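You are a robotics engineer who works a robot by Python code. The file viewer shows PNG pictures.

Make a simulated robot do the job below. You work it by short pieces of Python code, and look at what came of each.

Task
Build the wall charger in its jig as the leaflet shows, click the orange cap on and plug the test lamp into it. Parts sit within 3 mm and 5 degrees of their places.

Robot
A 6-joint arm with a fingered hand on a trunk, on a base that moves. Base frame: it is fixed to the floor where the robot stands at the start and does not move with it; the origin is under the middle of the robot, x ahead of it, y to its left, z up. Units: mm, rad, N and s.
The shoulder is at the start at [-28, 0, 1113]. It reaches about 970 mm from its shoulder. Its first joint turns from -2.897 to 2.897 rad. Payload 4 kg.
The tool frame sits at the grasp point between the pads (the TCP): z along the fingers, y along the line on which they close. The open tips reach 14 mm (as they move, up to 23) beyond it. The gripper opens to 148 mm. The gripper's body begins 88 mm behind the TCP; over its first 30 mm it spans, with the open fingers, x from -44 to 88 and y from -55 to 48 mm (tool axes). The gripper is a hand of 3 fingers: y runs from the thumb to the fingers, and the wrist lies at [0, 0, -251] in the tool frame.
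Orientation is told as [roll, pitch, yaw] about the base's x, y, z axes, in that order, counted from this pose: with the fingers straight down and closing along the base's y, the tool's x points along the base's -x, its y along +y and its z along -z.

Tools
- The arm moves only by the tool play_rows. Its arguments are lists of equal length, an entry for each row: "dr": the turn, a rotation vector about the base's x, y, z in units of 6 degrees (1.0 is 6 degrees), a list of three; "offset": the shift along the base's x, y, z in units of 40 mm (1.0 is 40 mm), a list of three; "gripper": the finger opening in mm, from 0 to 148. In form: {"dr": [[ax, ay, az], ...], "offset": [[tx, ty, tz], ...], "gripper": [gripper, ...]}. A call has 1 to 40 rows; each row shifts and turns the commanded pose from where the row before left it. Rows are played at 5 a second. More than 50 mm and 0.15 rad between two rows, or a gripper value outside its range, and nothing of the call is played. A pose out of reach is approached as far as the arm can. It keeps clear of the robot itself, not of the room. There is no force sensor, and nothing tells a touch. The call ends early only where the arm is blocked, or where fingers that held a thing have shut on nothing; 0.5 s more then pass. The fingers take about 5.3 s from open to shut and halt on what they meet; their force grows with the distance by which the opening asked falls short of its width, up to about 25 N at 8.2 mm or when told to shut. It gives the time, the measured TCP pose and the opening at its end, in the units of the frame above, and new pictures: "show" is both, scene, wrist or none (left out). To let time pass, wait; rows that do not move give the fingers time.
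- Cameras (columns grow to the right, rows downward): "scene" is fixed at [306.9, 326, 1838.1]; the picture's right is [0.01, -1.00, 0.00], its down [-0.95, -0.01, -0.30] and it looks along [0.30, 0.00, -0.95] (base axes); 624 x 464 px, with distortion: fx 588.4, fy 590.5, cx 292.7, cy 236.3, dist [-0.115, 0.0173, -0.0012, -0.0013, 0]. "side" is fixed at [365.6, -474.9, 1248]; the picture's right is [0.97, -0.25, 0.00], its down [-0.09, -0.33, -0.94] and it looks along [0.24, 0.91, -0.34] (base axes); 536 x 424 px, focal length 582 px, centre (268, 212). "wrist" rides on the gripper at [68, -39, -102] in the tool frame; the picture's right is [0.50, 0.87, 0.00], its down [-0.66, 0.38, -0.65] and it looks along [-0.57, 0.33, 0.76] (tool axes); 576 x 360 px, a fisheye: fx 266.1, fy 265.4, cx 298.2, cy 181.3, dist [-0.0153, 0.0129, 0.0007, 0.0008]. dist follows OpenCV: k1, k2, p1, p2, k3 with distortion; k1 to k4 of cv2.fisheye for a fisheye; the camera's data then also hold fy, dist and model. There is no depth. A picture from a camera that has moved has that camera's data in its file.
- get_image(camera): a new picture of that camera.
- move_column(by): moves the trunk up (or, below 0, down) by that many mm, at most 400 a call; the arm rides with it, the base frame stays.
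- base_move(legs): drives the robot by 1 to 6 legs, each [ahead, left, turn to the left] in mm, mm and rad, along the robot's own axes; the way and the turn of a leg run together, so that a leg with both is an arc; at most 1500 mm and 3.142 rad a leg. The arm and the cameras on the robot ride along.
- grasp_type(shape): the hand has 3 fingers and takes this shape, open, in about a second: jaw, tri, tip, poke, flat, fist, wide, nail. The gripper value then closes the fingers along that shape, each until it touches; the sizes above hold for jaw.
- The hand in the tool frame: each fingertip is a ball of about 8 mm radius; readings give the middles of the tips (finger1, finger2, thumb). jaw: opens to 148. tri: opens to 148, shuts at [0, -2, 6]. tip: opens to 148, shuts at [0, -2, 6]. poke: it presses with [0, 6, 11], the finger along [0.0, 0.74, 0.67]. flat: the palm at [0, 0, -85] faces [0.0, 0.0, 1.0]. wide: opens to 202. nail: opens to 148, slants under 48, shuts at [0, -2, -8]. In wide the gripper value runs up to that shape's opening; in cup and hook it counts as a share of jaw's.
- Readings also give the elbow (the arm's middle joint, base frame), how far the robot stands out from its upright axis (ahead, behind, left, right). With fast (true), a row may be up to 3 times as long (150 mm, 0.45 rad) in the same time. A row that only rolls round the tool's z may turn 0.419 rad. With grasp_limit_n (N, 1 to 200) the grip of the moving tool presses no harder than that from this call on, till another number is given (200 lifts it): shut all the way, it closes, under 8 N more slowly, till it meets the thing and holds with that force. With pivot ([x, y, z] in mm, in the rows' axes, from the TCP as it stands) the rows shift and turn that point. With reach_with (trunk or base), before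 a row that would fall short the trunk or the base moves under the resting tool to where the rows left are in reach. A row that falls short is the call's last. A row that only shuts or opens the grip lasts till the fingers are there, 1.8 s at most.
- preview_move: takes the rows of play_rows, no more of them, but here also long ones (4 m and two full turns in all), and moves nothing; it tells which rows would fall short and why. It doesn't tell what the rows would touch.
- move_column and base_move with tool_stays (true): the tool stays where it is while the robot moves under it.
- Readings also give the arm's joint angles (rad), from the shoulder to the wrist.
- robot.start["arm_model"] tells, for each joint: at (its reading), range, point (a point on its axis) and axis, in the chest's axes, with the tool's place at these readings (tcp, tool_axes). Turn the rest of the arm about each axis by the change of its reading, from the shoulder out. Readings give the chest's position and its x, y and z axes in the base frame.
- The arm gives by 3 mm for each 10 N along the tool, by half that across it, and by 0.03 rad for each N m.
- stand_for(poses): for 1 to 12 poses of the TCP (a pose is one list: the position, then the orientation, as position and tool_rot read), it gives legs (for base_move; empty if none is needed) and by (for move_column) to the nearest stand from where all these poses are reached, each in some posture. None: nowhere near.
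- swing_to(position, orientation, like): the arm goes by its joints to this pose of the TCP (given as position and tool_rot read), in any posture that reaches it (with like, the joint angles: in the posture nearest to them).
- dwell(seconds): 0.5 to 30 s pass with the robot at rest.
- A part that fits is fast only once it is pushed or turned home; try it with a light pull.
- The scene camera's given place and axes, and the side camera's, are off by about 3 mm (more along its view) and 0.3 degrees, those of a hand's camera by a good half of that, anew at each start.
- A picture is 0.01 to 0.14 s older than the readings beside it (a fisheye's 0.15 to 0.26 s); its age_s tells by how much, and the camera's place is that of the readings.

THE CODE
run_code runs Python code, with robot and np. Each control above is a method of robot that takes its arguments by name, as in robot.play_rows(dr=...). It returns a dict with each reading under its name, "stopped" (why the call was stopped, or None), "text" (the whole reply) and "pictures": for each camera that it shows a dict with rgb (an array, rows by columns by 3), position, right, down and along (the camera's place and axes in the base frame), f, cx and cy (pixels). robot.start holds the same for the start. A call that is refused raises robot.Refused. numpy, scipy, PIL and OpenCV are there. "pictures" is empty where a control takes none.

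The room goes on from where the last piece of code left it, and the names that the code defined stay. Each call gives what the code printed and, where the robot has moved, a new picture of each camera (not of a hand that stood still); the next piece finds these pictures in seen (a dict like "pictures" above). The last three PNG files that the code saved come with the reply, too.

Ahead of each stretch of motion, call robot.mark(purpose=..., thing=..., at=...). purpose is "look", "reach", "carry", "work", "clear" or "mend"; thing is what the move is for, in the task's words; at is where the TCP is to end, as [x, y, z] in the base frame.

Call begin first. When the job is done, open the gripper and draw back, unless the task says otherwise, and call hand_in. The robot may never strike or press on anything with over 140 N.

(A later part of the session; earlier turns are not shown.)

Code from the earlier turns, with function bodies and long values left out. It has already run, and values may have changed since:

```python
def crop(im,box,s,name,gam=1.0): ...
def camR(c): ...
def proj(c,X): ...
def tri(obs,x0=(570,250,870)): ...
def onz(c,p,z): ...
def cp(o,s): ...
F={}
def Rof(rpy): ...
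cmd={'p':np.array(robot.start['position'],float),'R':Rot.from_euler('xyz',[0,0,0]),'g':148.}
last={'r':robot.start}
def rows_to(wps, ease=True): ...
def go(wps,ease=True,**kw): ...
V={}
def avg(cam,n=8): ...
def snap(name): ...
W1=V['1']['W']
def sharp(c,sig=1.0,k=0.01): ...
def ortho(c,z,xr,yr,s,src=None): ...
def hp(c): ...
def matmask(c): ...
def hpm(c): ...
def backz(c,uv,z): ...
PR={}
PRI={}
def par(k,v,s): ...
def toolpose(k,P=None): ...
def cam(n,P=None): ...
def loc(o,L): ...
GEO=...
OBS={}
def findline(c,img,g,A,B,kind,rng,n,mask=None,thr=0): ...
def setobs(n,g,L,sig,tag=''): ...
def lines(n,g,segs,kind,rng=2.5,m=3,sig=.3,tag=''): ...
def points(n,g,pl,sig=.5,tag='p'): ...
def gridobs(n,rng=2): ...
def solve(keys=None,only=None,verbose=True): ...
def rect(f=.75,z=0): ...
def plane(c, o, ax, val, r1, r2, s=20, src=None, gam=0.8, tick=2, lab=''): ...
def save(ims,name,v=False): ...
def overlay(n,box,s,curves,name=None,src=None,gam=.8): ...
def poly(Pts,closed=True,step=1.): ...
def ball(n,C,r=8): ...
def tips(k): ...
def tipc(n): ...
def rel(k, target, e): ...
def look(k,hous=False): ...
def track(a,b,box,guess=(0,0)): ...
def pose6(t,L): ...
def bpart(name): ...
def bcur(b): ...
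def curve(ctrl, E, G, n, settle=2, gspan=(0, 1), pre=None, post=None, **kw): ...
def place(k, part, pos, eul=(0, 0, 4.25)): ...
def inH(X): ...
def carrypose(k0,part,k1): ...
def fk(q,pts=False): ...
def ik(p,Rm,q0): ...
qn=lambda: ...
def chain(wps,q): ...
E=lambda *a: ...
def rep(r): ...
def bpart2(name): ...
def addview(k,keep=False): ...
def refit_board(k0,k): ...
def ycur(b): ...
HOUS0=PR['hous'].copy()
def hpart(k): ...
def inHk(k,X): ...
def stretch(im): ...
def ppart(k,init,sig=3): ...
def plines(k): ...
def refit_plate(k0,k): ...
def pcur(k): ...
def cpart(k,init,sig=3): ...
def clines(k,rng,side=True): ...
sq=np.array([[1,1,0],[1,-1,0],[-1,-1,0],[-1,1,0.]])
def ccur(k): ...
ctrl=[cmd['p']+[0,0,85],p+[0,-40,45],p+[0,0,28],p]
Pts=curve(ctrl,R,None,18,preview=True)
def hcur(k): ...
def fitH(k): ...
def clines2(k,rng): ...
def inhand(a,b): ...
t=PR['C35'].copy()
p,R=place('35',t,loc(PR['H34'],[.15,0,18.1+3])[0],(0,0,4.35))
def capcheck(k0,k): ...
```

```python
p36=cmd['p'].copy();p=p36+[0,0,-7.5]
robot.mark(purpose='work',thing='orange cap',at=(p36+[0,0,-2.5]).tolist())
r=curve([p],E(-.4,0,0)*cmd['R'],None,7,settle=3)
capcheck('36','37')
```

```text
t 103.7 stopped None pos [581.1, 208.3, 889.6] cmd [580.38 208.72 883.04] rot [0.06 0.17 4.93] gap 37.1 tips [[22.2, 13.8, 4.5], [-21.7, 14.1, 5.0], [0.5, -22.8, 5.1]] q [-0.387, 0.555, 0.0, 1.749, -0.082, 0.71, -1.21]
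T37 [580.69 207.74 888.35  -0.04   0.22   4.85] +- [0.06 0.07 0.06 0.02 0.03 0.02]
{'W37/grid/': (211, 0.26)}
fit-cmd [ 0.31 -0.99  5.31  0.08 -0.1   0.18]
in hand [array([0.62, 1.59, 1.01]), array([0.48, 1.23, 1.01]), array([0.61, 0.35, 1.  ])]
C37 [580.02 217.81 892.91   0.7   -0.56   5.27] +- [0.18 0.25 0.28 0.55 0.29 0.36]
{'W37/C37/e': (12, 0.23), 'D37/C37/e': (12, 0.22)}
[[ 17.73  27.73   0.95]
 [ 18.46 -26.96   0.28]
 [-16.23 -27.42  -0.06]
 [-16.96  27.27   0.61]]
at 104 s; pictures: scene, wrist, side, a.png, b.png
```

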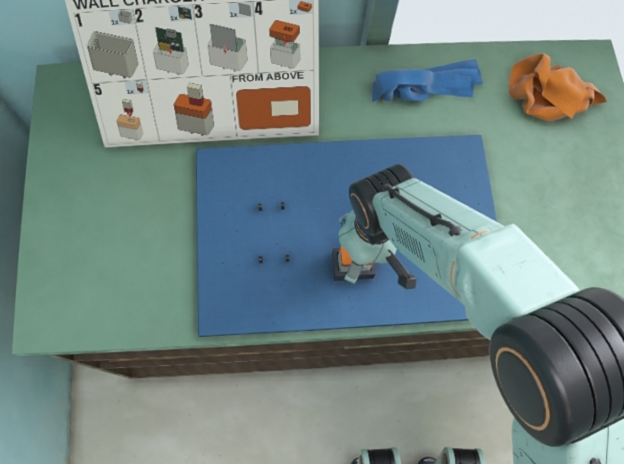

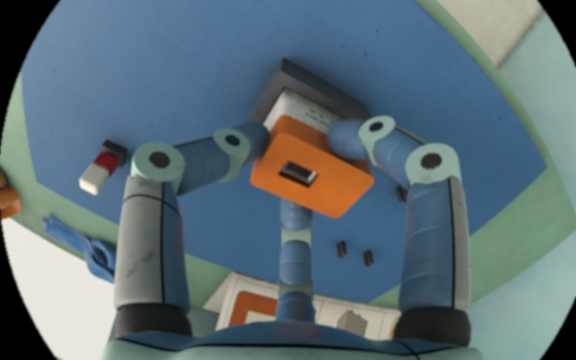

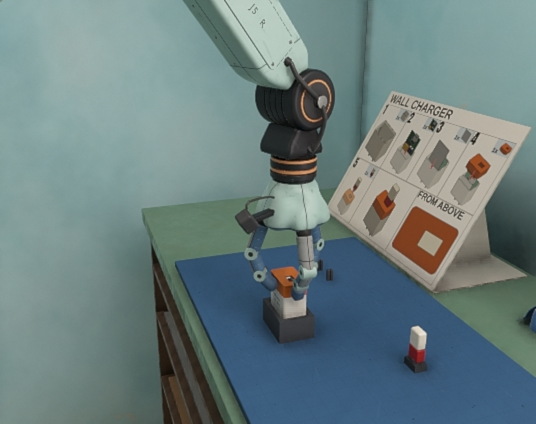

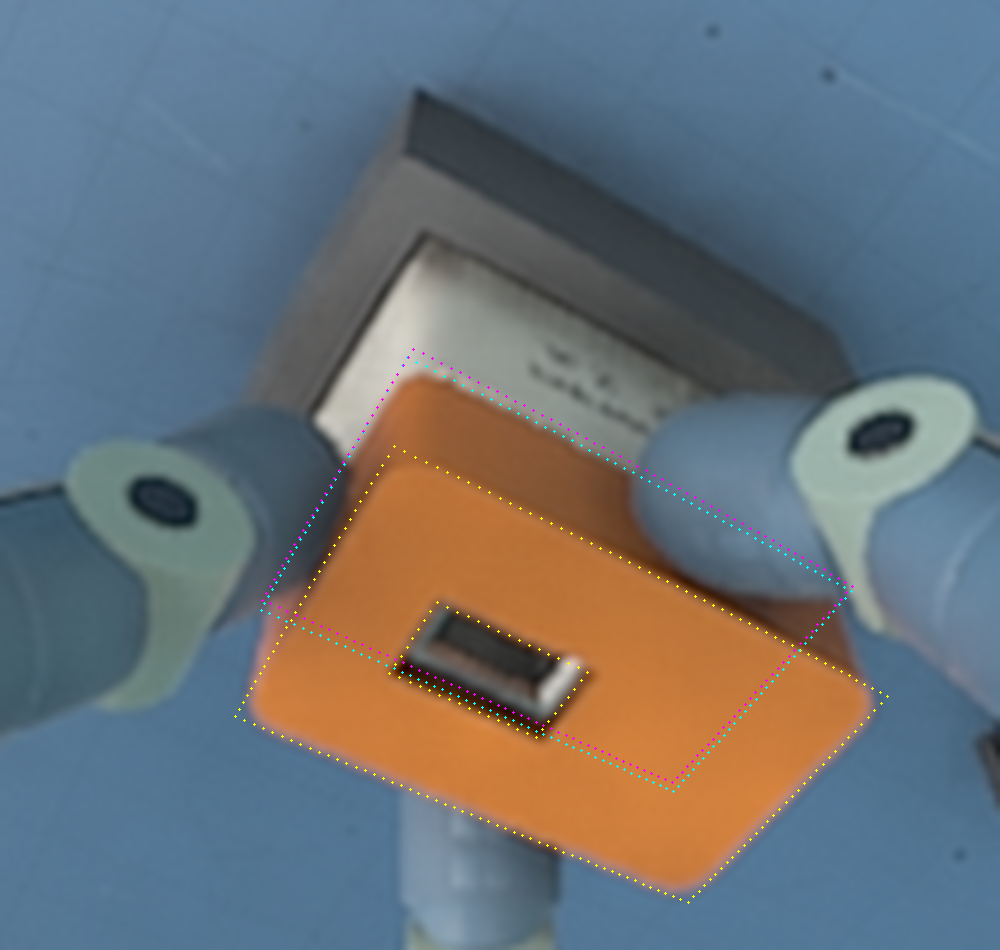

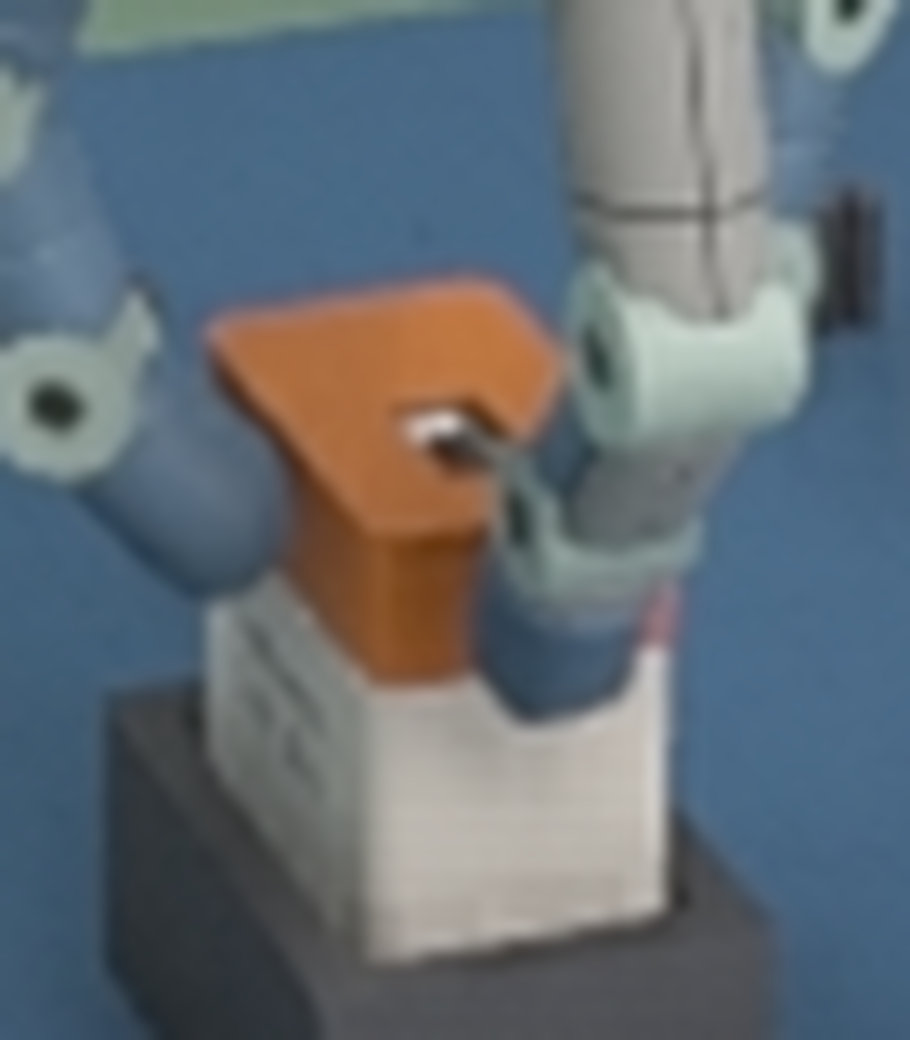

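```python
r=curve([p36+[0,0,-11.5]],None,None,4,settle=2)
capcheck('37','38')
print('cap in side',track(V['37']['D'],V['38']['D'],(268,262,296,274)),'housing',track(V['36']['D'],V['38']['D'],(268,304,312,322)))
```

```text
t 105.0 stopped None pos [580.1, 209.0, 887.6] cmd [580.38 208.72 879.04] rot [0.17 0.06 4.93] gap 37.7 tips [[22.4, 13.0, 4.1], [-22.2, 12.9, 3.7], [-0.5, -22.4, 5.1]] q [-0.387, 0.557, 0.0, 1.749, -0.082, 0.705, -1.21]
T38 [580.67 207.7  887.49   0.03   0.07   4.84] +- [0.06 0.07 0.06 0.02 0.03 0.02]
{'W38/grid/': (206, 0.25)}
fit-cmd [ 0.29 -1.02  8.45  0.15 -0.26  0.17]
in hand [array([-0.13,  1.11,  0.98]), array([0.26, 1.15, 0.99]), array([0.47, 0.05, 1.  ])]
C38 [580.19 218.01 892.64   1.08  -0.55   5.49] +- [0.18 0.26 0.27 0.54 0.28 0.36]
{'W38/C38/e': (12, 0.19), 'D38/C38/e': (12, 0.16)}
[[ 17.8   28.09   0.86]
 [ 18.75 -26.59  -0.18]
 [-15.94 -27.18  -0.51]
 [-16.89  27.5    0.52]]
cap in side [0.03 0.01 1.  ] housing [-0.01  0.05  1.02]
at 105 s; pictures: scene, wrist, side, a.png, b.png
```

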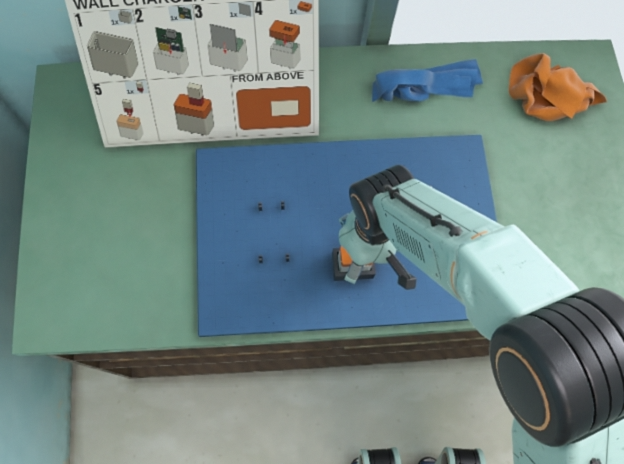

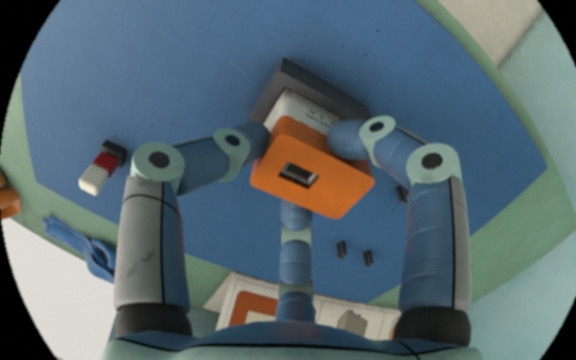

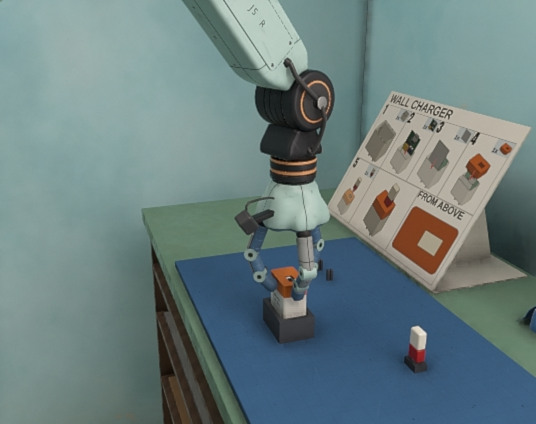

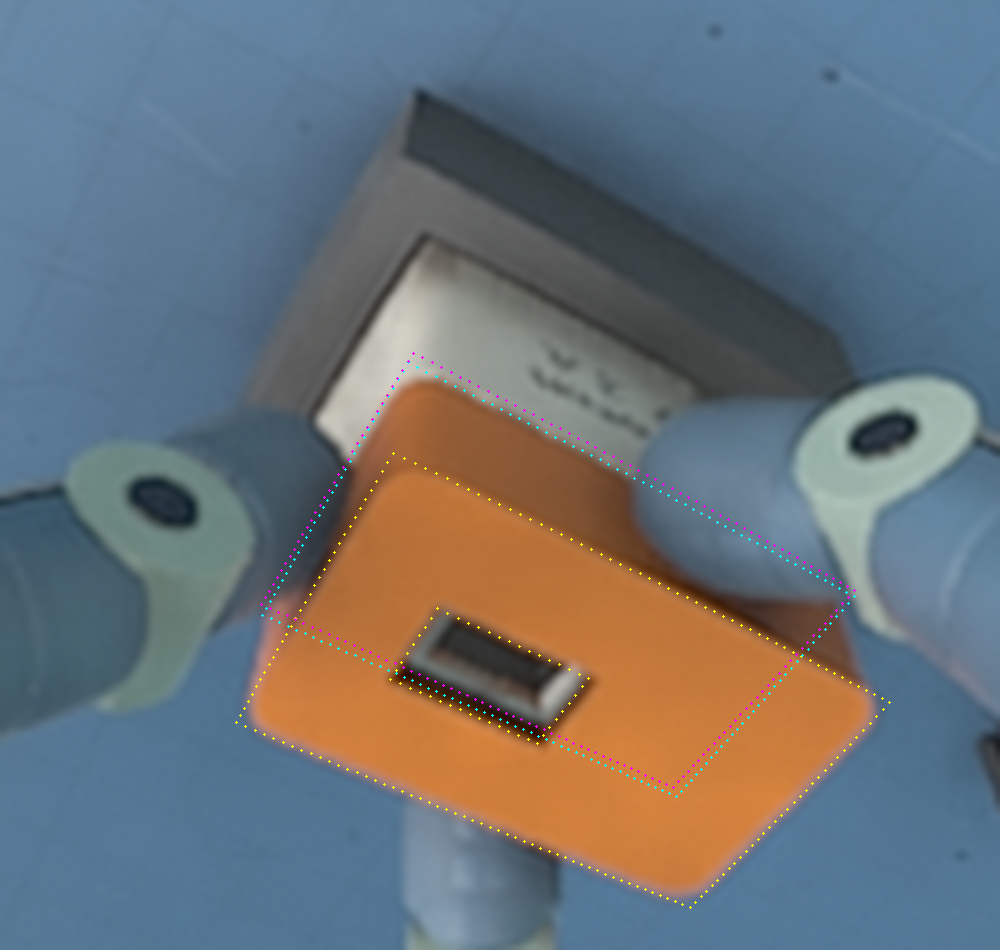

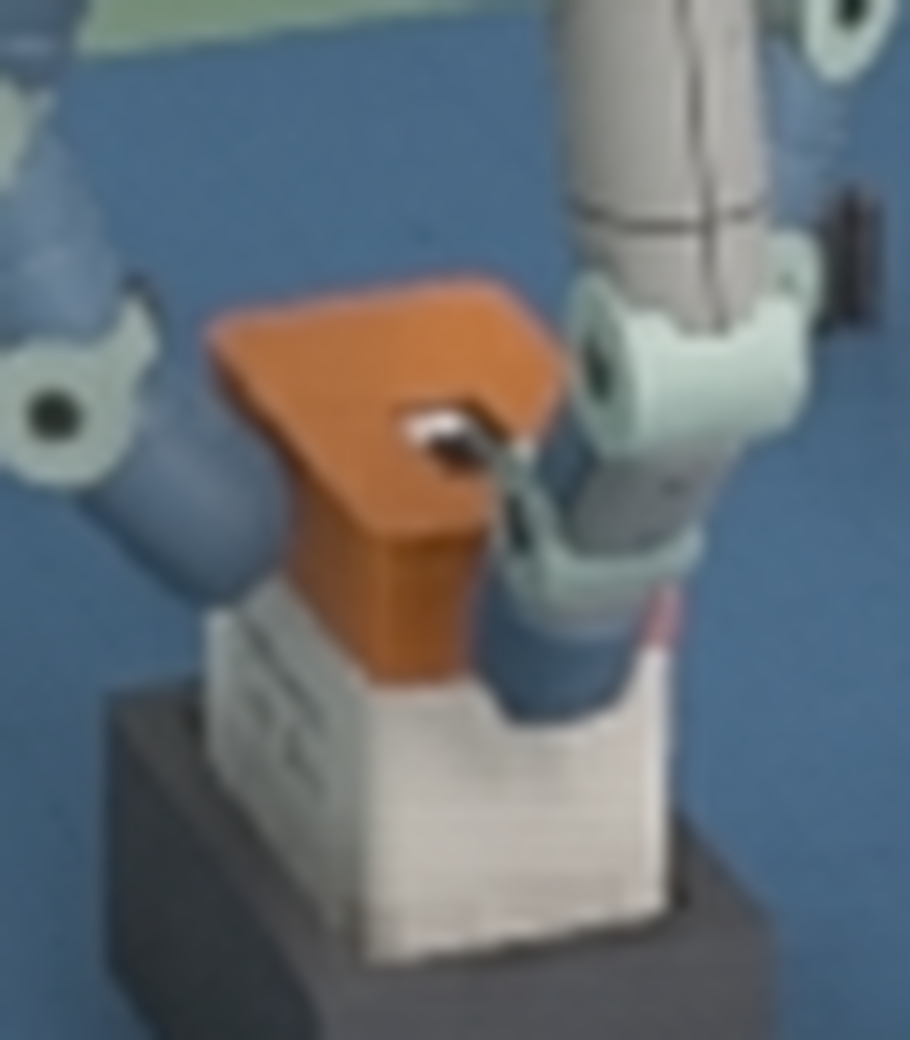

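```python
r=curve([np.r_[p36[:2],891.8]],None,None,6,settle=2)
capcheck('38','39')
print('cap in side',track(V['38']['D'],V['39']['D'],(268,260,296,274),(0,-2)),'seam',track(V['38']['D'],V['39']['D'],(278,292,290,302),(0,-2)))
save([overlay('W38',(255,70,365,140),6,[],None,sharp(V['38']['W']),1),overlay('W39',(255,70,365,140),6,[],None,sharp(V['39']['W']),1)],'c.png')
```

```text
t 106.7 stopped None pos [581.4, 209.2, 891.7] cmd [580.38 208.72 891.8 ] rot [-0.11  0.17  4.81] gap 37.4 tips [[22.0, 13.5, 4.2], [-21.7, 12.5, 5.7], [-0.1, -23.5, 4.9]] q [-0.391, 0.548, 0.0, 1.747, -0.084, 0.719, -1.204]
T39 [580.86 208.42 892.    -0.17   0.3    4.8 ] +- [0.07 0.07 0.06 0.02 0.03 0.02]
{'W39/grid/': (212, 0.27)}
fit-cmd [ 0.48 -0.3   0.2  -0.05 -0.02  0.13]
in hand [array([ 0.1 , -1.74,  1.01]), array([-0.12, -1.81,  1.  ]), array([-1.44, -1.53,  0.98])]
C39 [580.26 218.57 896.07   0.99  -0.2    5.45] +- [0.18 0.25 0.27 0.54 0.28 0.36]
{'W39/C39/e': (12, 0.2), 'D39/C39/e': (12, 0.33)}
[[ 17.82  28.61   4.14]
 [ 18.73 -26.07   3.19]
 [-15.97 -26.64   3.07]
 [-16.87  28.04   4.02]]
cap in side [-0.25 -2.33  1.  ] seam [ 0.11 -2.42  0.98]
at 107 s; pictures: scene, wrist, side, a.png, b.png, c.png
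```

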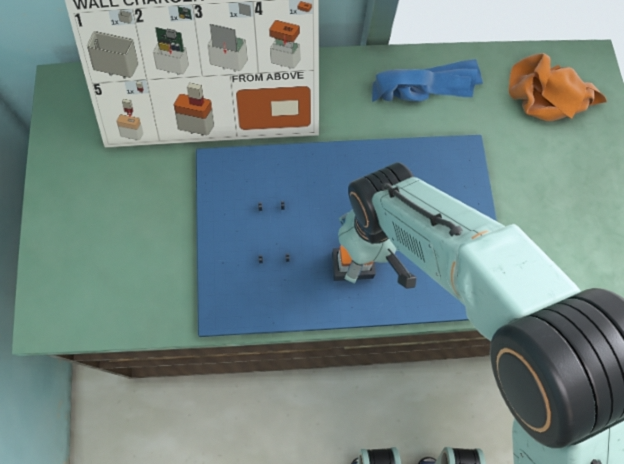

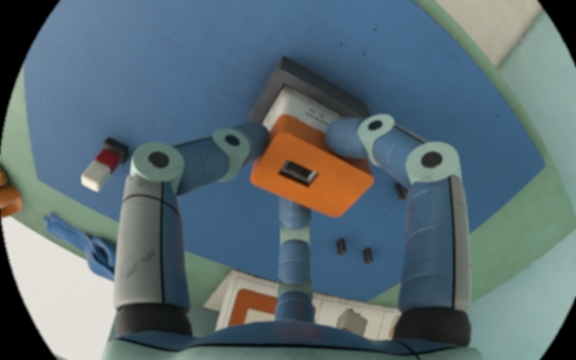

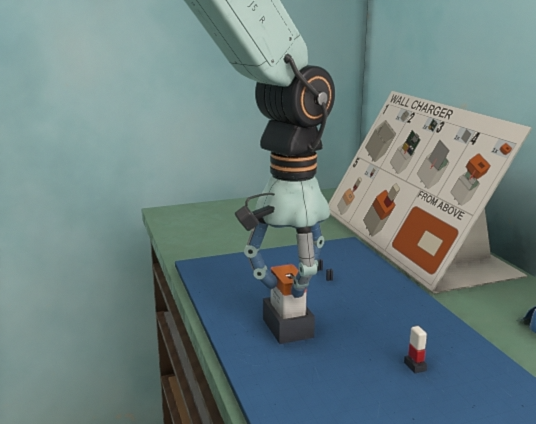

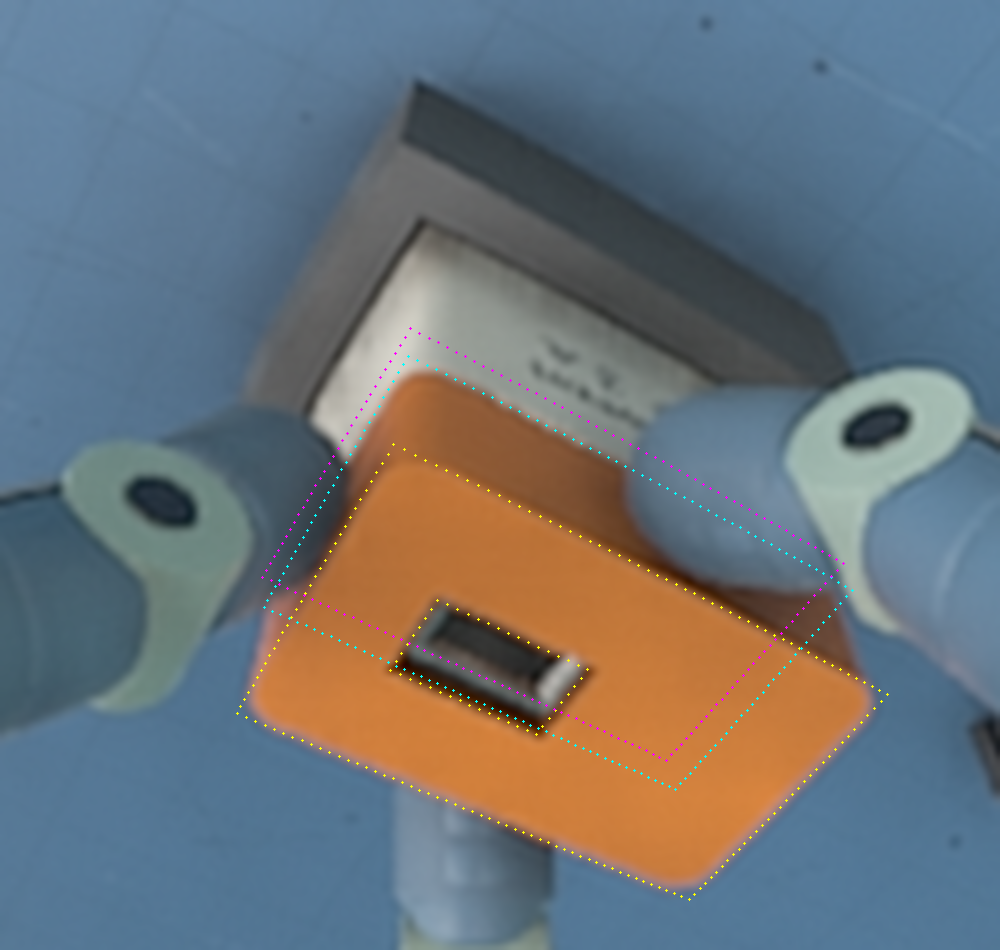

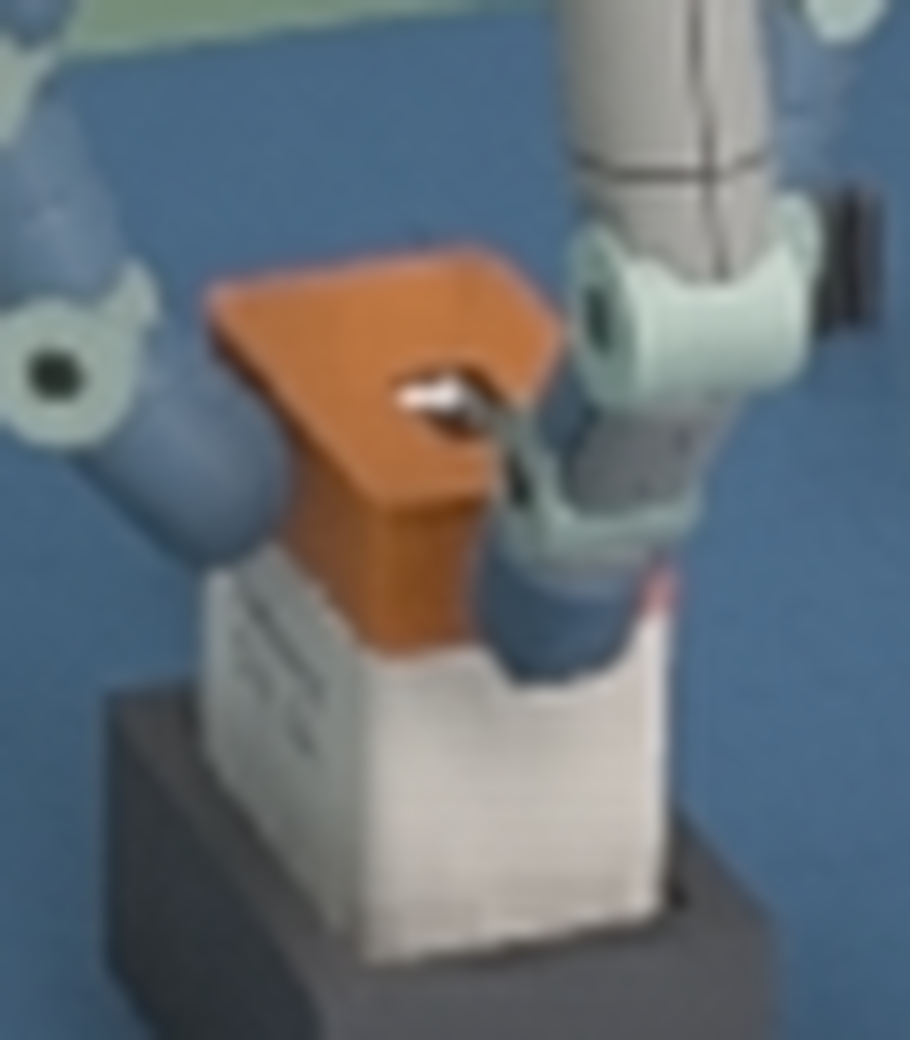

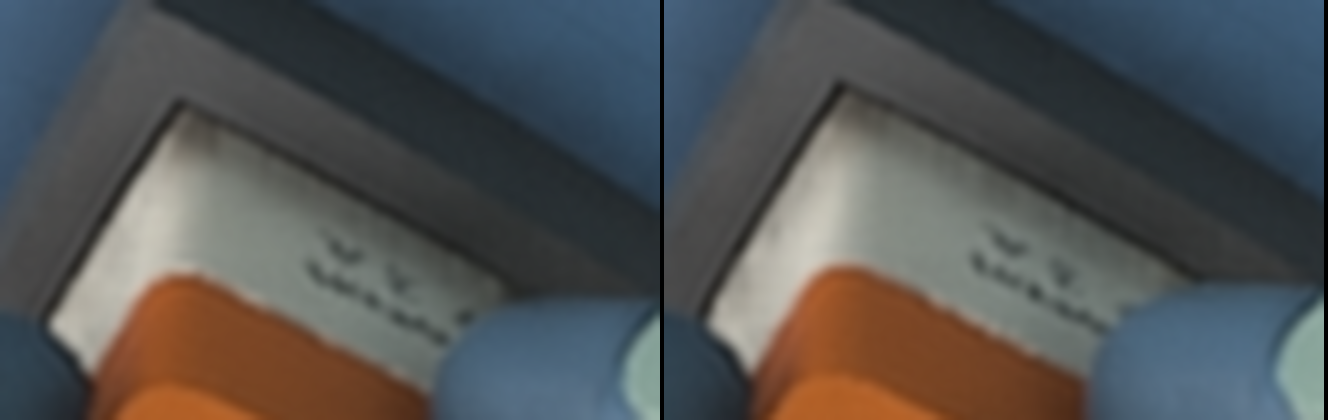

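```python
p=np.r_[p36[:2],887.2]
r=curve([p],None,None,4,settle=1)
robot.mark(purpose='clear',thing='orange cap',at=(p+[0,0,40]).tolist())
cmd['g']=37.
r=go([(p,None,54,3),(p,None,54,2)],ease=False)
look('40');cpart('40',PR['C38'],[1,1,1,1,1,1])
for rng in(3,2): clines2('40',rng);solve(['C40'],lambda o:o[1]=='C40',rng==2)
o=lambda L:pose6(PR['C40'],L)
save([plane(cam('W40'),o,'z',z,(-9,9),(-20,4),28,sharp(V['40']['W']),.6,lab=str(z)) for z in(0,-1.5)],'a.png')
par('lamp',[709.8,87.7,4.25,863.5,6,10],[3,3,2,3,1,1]);GEO['lamp']=lambda P,U:loc(P['lamp'],U*[P['lamp'][4],P['lamp'][5],1])
X,rr=tri([(cam('S0'),F['l_top'][0]),(cam('D0'),F['l_top'][1]),(cam('W0'),F['l_top'][2])]);print(X,rr);PR['lamp'][[0,1,3]]=X
Lm=PR['lamp']
save([plane(cam('W32'),Lm,'x',-6,(-18,18),(-58,8),13,sharp(V['32']['W']),.8),plane(cam('D22'),Lm,'y',-10,(-18,14),(-58,10),13,None,.8),plane(cam('W1'),Lm,'z',0,(-14,14),(-18,18),13,sharp(W1),1.5),plane(cam('S0'),Lm,'z',0,(-14,14),(-18,18),13,None,1.5)],'b.png')
```

```text
t 107.9 stopped None pos [579.5, 208.7, 889.3] cmd [580.38 208.72 887.2 ] rot [-0.11  0.17  4.81] gap 37.4 tips [[22.0, 13.5, 4.2], [-21.7, 12.5, 5.7], [-0.1, -23.5, 4.9]] q [-0.389, 0.555, 0.0, 1.749, -0.086, 0.712, -1.204]
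t 109.9 stopped None pos [581.6, 208.5, 886.8] cmd [580.38 208.72 887.2 ] rot [-0.11  0.29  4.81] gap 54.2 tips [[30.0, 17.0, 5.9], [-30.2, 16.6, 7.1], [0.3, -35.0, 6.3]] q [-0.389, 0.557, 0.0, 1.749, -0.086, 0.71, -1.204]
T40 [580.84 208.45 887.57  -0.15   0.3    4.82] +- [0.06 0.07 0.06 0.02 0.03 0.02]
{'W40/grid/': (209, 0.24)}
fit-cmd [ 0.46 -0.27  0.37 -0.03 -0.02  0.15]
C40 [579.9  218.44 892.77   1.18  -0.42   5.88] +- [0.19 0.29 0.29 0.58 0.28 0.42]
{'W40/C40/e': (12, 0.19), 'D40/C40/e': (12, 0.15)}
[710.69  86.76 863.6 ] [ 0.07  0.04  0.23 -0.24  0.24 -0.43]
at 110 s; pictures: scene, wrist, side, a.png, b.png
```

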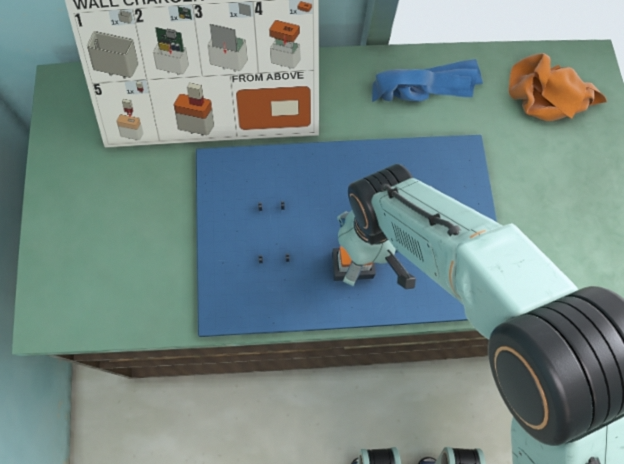

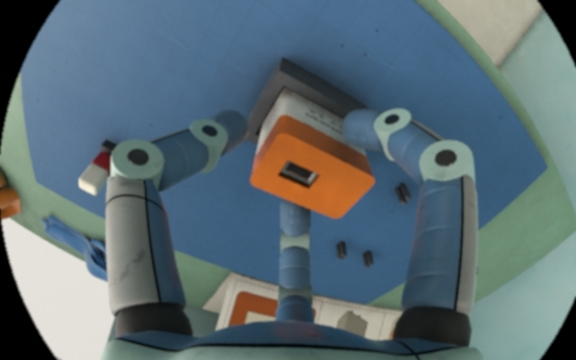

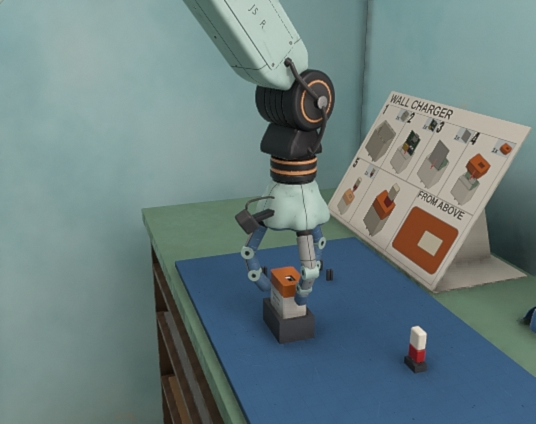

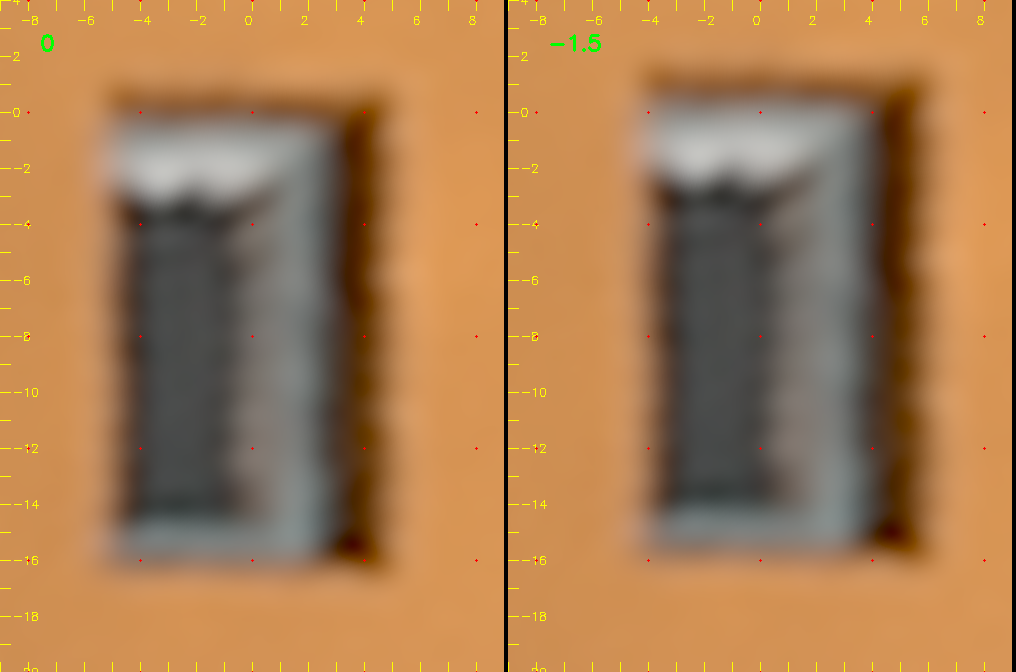

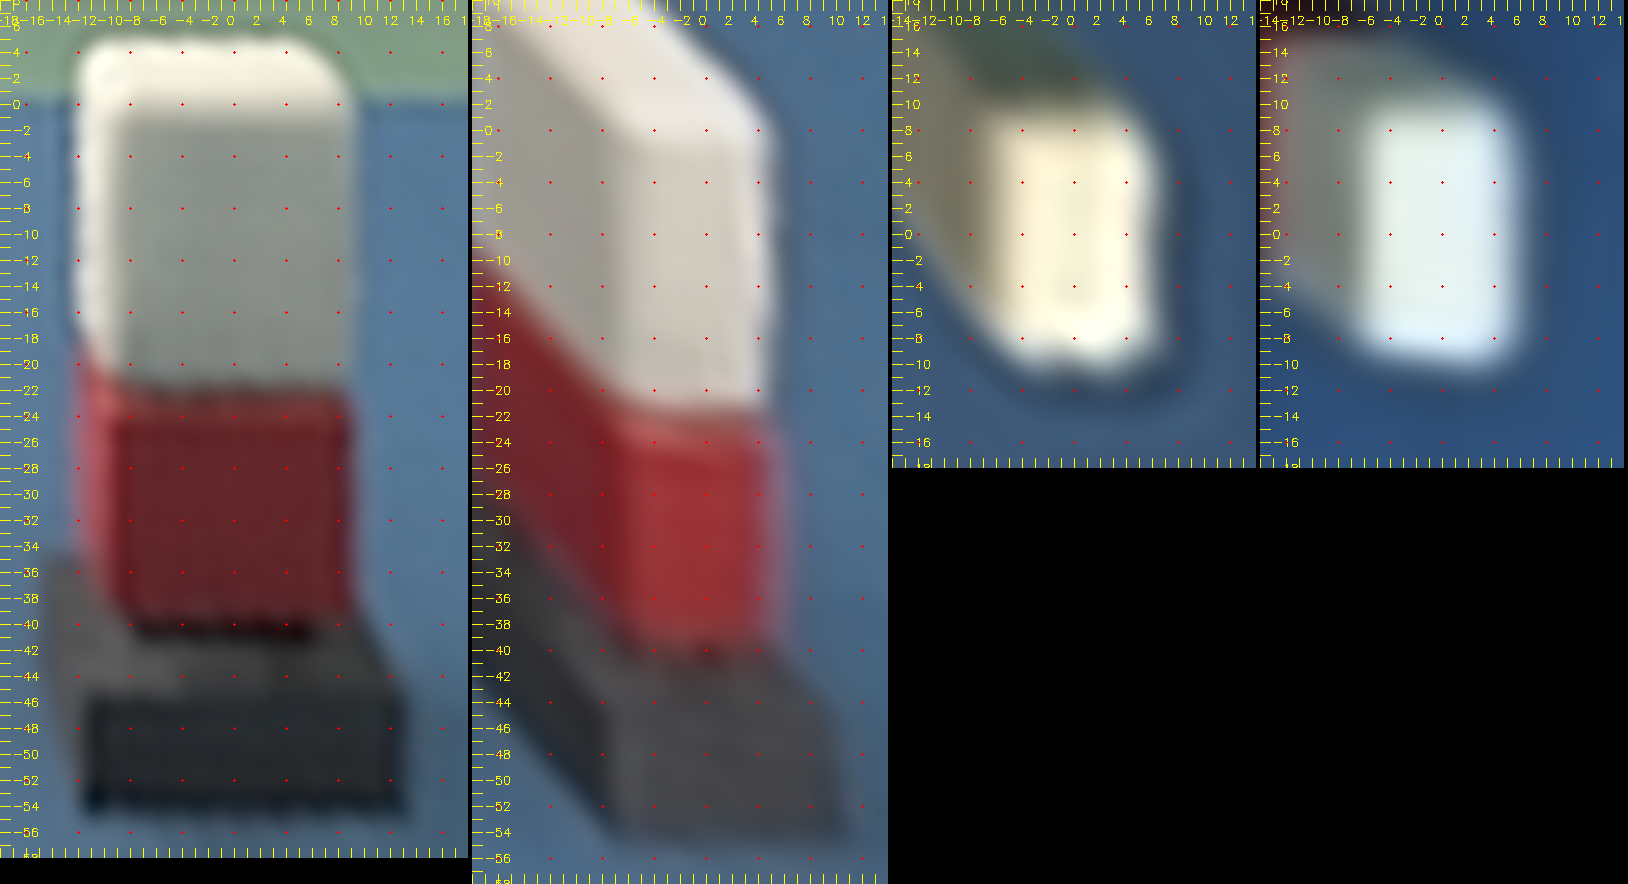

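```python
PR['lamp'][:]=[710.5,86.5,4.25,863.3,5.5,9.3]
tg=loc(PR['lamp'],[0,-3,-9.5])[0];p,e=rel('40',tg,(0,0,4.25));print(tg,p,e)
robot.mark(purpose='reach',thing='test lamp',at=tg.tolist())
pa=p+[0,0,30]
ctrl=[cmd['p']+[0,0,70],pa+[0,0,60],pa]
Pts=curve(ctrl,e,30,16,preview=True);print(inH(Pts)[:7])
r=curve(ctrl,e,30,16,gspan=(.35,.85))
look('41');print(PR['T41'][:3]-tg)
lc=[(poly(GEO['lamp'](PR,sq)),(255,255,0)),(poly(GEO['lamp'](PR,sq-[0,0,40])),(0,255,255))]
overlay('W41',(220,70,380,220),7,tipc('W41')+lc,'a.png',sharp(V['41']['W']),1);overlay('D41',(255,258,325,348),12,[],'b.png');overlay('S41',(325,235,385,288),16,[],'c.png');
```

```text
[710.72  83.51 853.8 ] [710.26  83.77 853.43] [0.03 0.02 4.1 ]
every row is in reach
fingertips at the last pose, as now bent (base frame): [[679.0, 98.0, 878.0], [739.0, 103.0, 878.0], [713.0, 49.0, 878.0]]
[[ -0.35  -9.38  12.75]
 [ -0.3   -9.43  15.07]
 [  0.3  -10.1   21.31]
 [  2.54 -12.59  30.01]
 [  7.56 -18.17  39.57]
 [ 16.1  -27.66  48.4 ]
 [ 28.22 -41.13  55.22]]
t 113.6 stopped None pos [708.8, 83.5, 884.3] cmd [710.26  83.77 883.43] rot [-0.29  0.34  4.35] gap 28.3 tips [[20.0, 11.3, 5.5], [-20.0, 11.3, 6.1], [-0.1, -23.9, 5.8]] q [-0.113, 0.759, 0.0, 1.321, -0.021, 0.923, -1.52]
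T41 [710.32  82.49 884.44  -0.05   0.29   4.34] +- [0.09 0.07 0.09 0.04 0.05 0.02]
{'W41/grid/': (156, 0.22)}
fit-cmd [ 0.05 -1.28  1.02 -0.08  0.27  0.24]
[-0.41 -1.02 30.64]
at 114 s; pictures: scene, wrist, side, a.png, b.png, c.png
```

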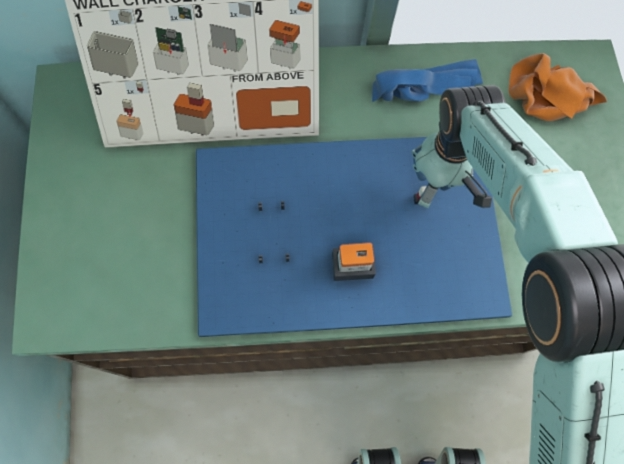

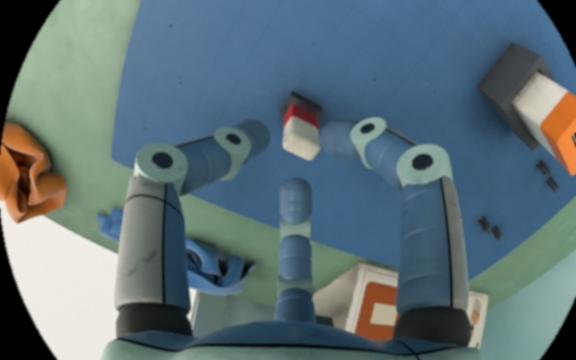

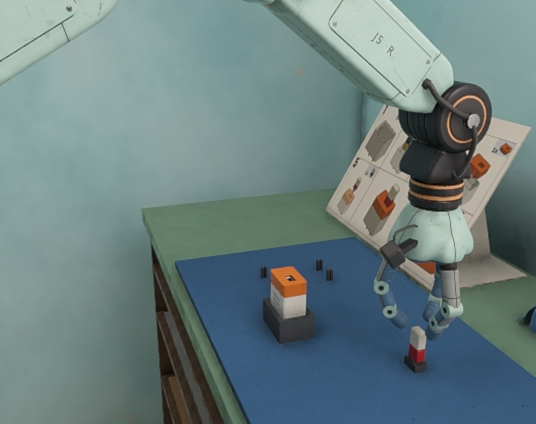

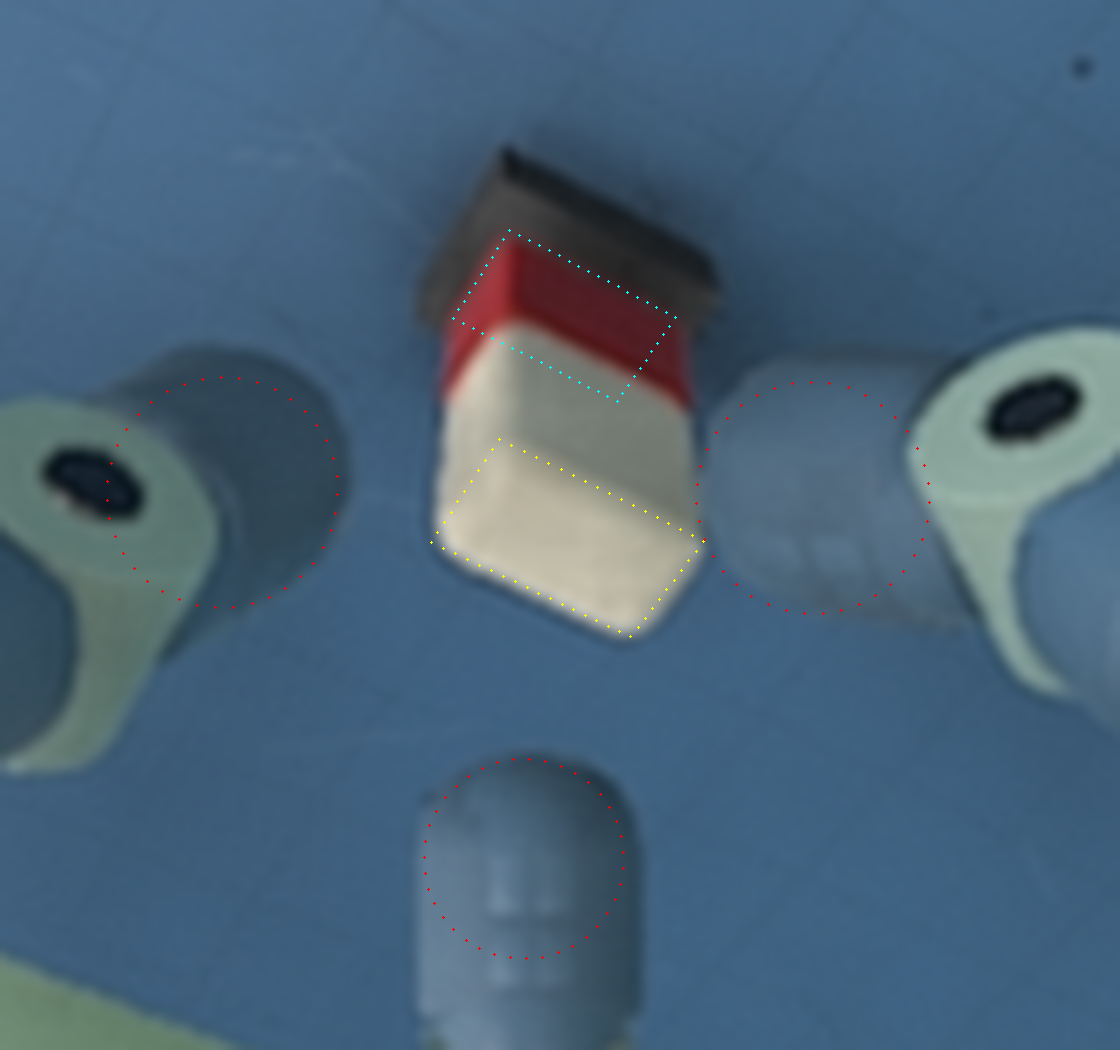

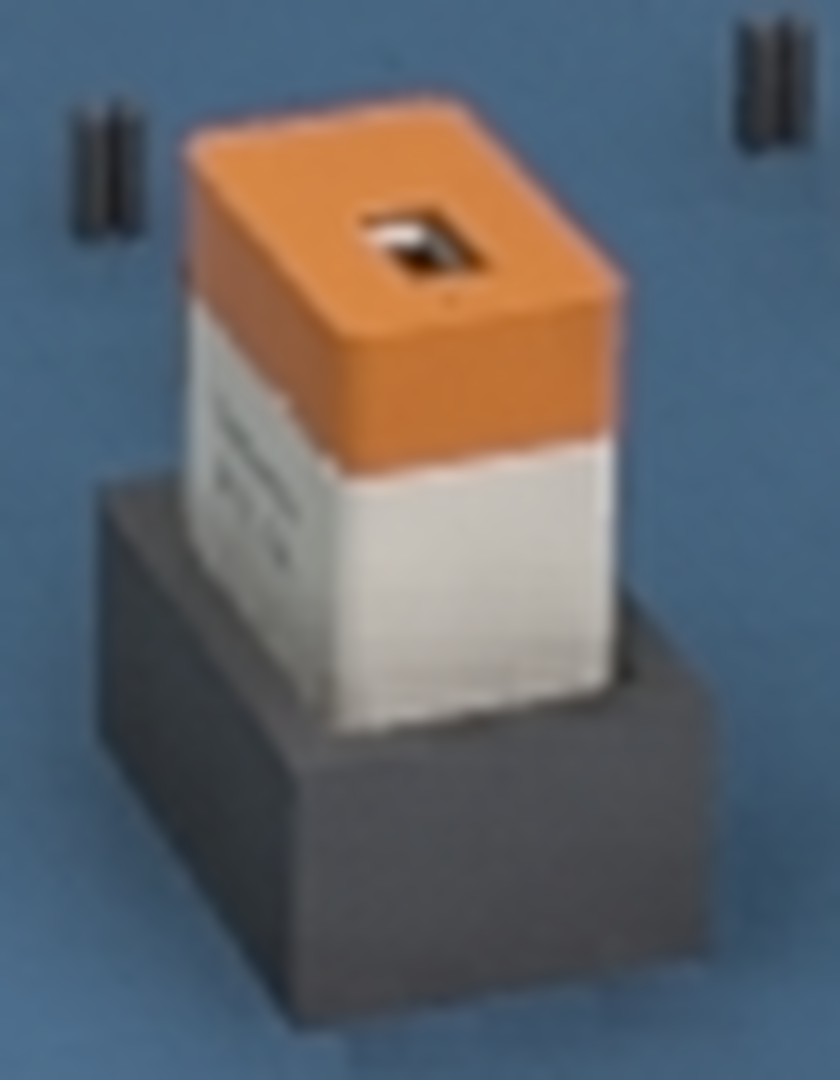

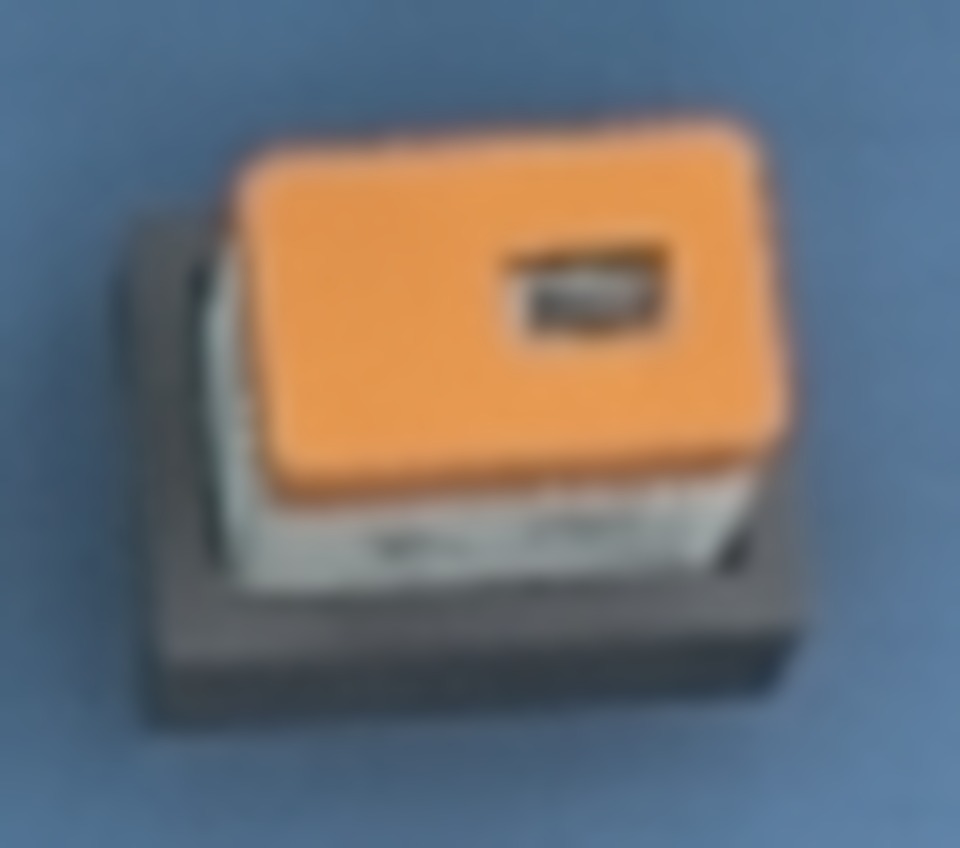

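```python
import inspect
print(cmd['p'], cmd['R'].as_rotvec(), cmd['g'])
print(last['r']['text'])
print(V['41'].keys())
```

```text
[710.26  83.77 883.43] [0.   0.   0.07] 30
time: 113.6
position: [708.8, 83.5, 884.3]
tool_rot: [-0.005, 0.006, 0.076]
finger_gap: 28.3
shape: jaw
fingertips: [[20.0, 11.3, 5.5], [-20.0, 11.3, 6.1], [-0.1, -23.9, 5.8]]
joint angles: [-0.113, 0.759, 0.0, 1.321, -0.021, 0.923, -1.52]
elbow: [415.6, 49.8, 1315.8]
joints allow a turn about the tool's z of: [4.538, -1.396]
trunk travel left (down, up): [-263.0, 53.0]
robot x, y, heading: [127.5, 18.7, -0.007]
stands out: [640.0, 286.0, 336.0, 260.0]
chest position: [68.7, 15.1, 1117.3]
chest axes: [[0.9896, 0.0, -0.1436], [0.0, 1.0, 0.0], [0.1436, 0.0, 0.9896]]
dict_keys(['S', 'D', 'W', 'r', 'cmd'])
at 114 s; pictures: none, as the robot has not moved
```

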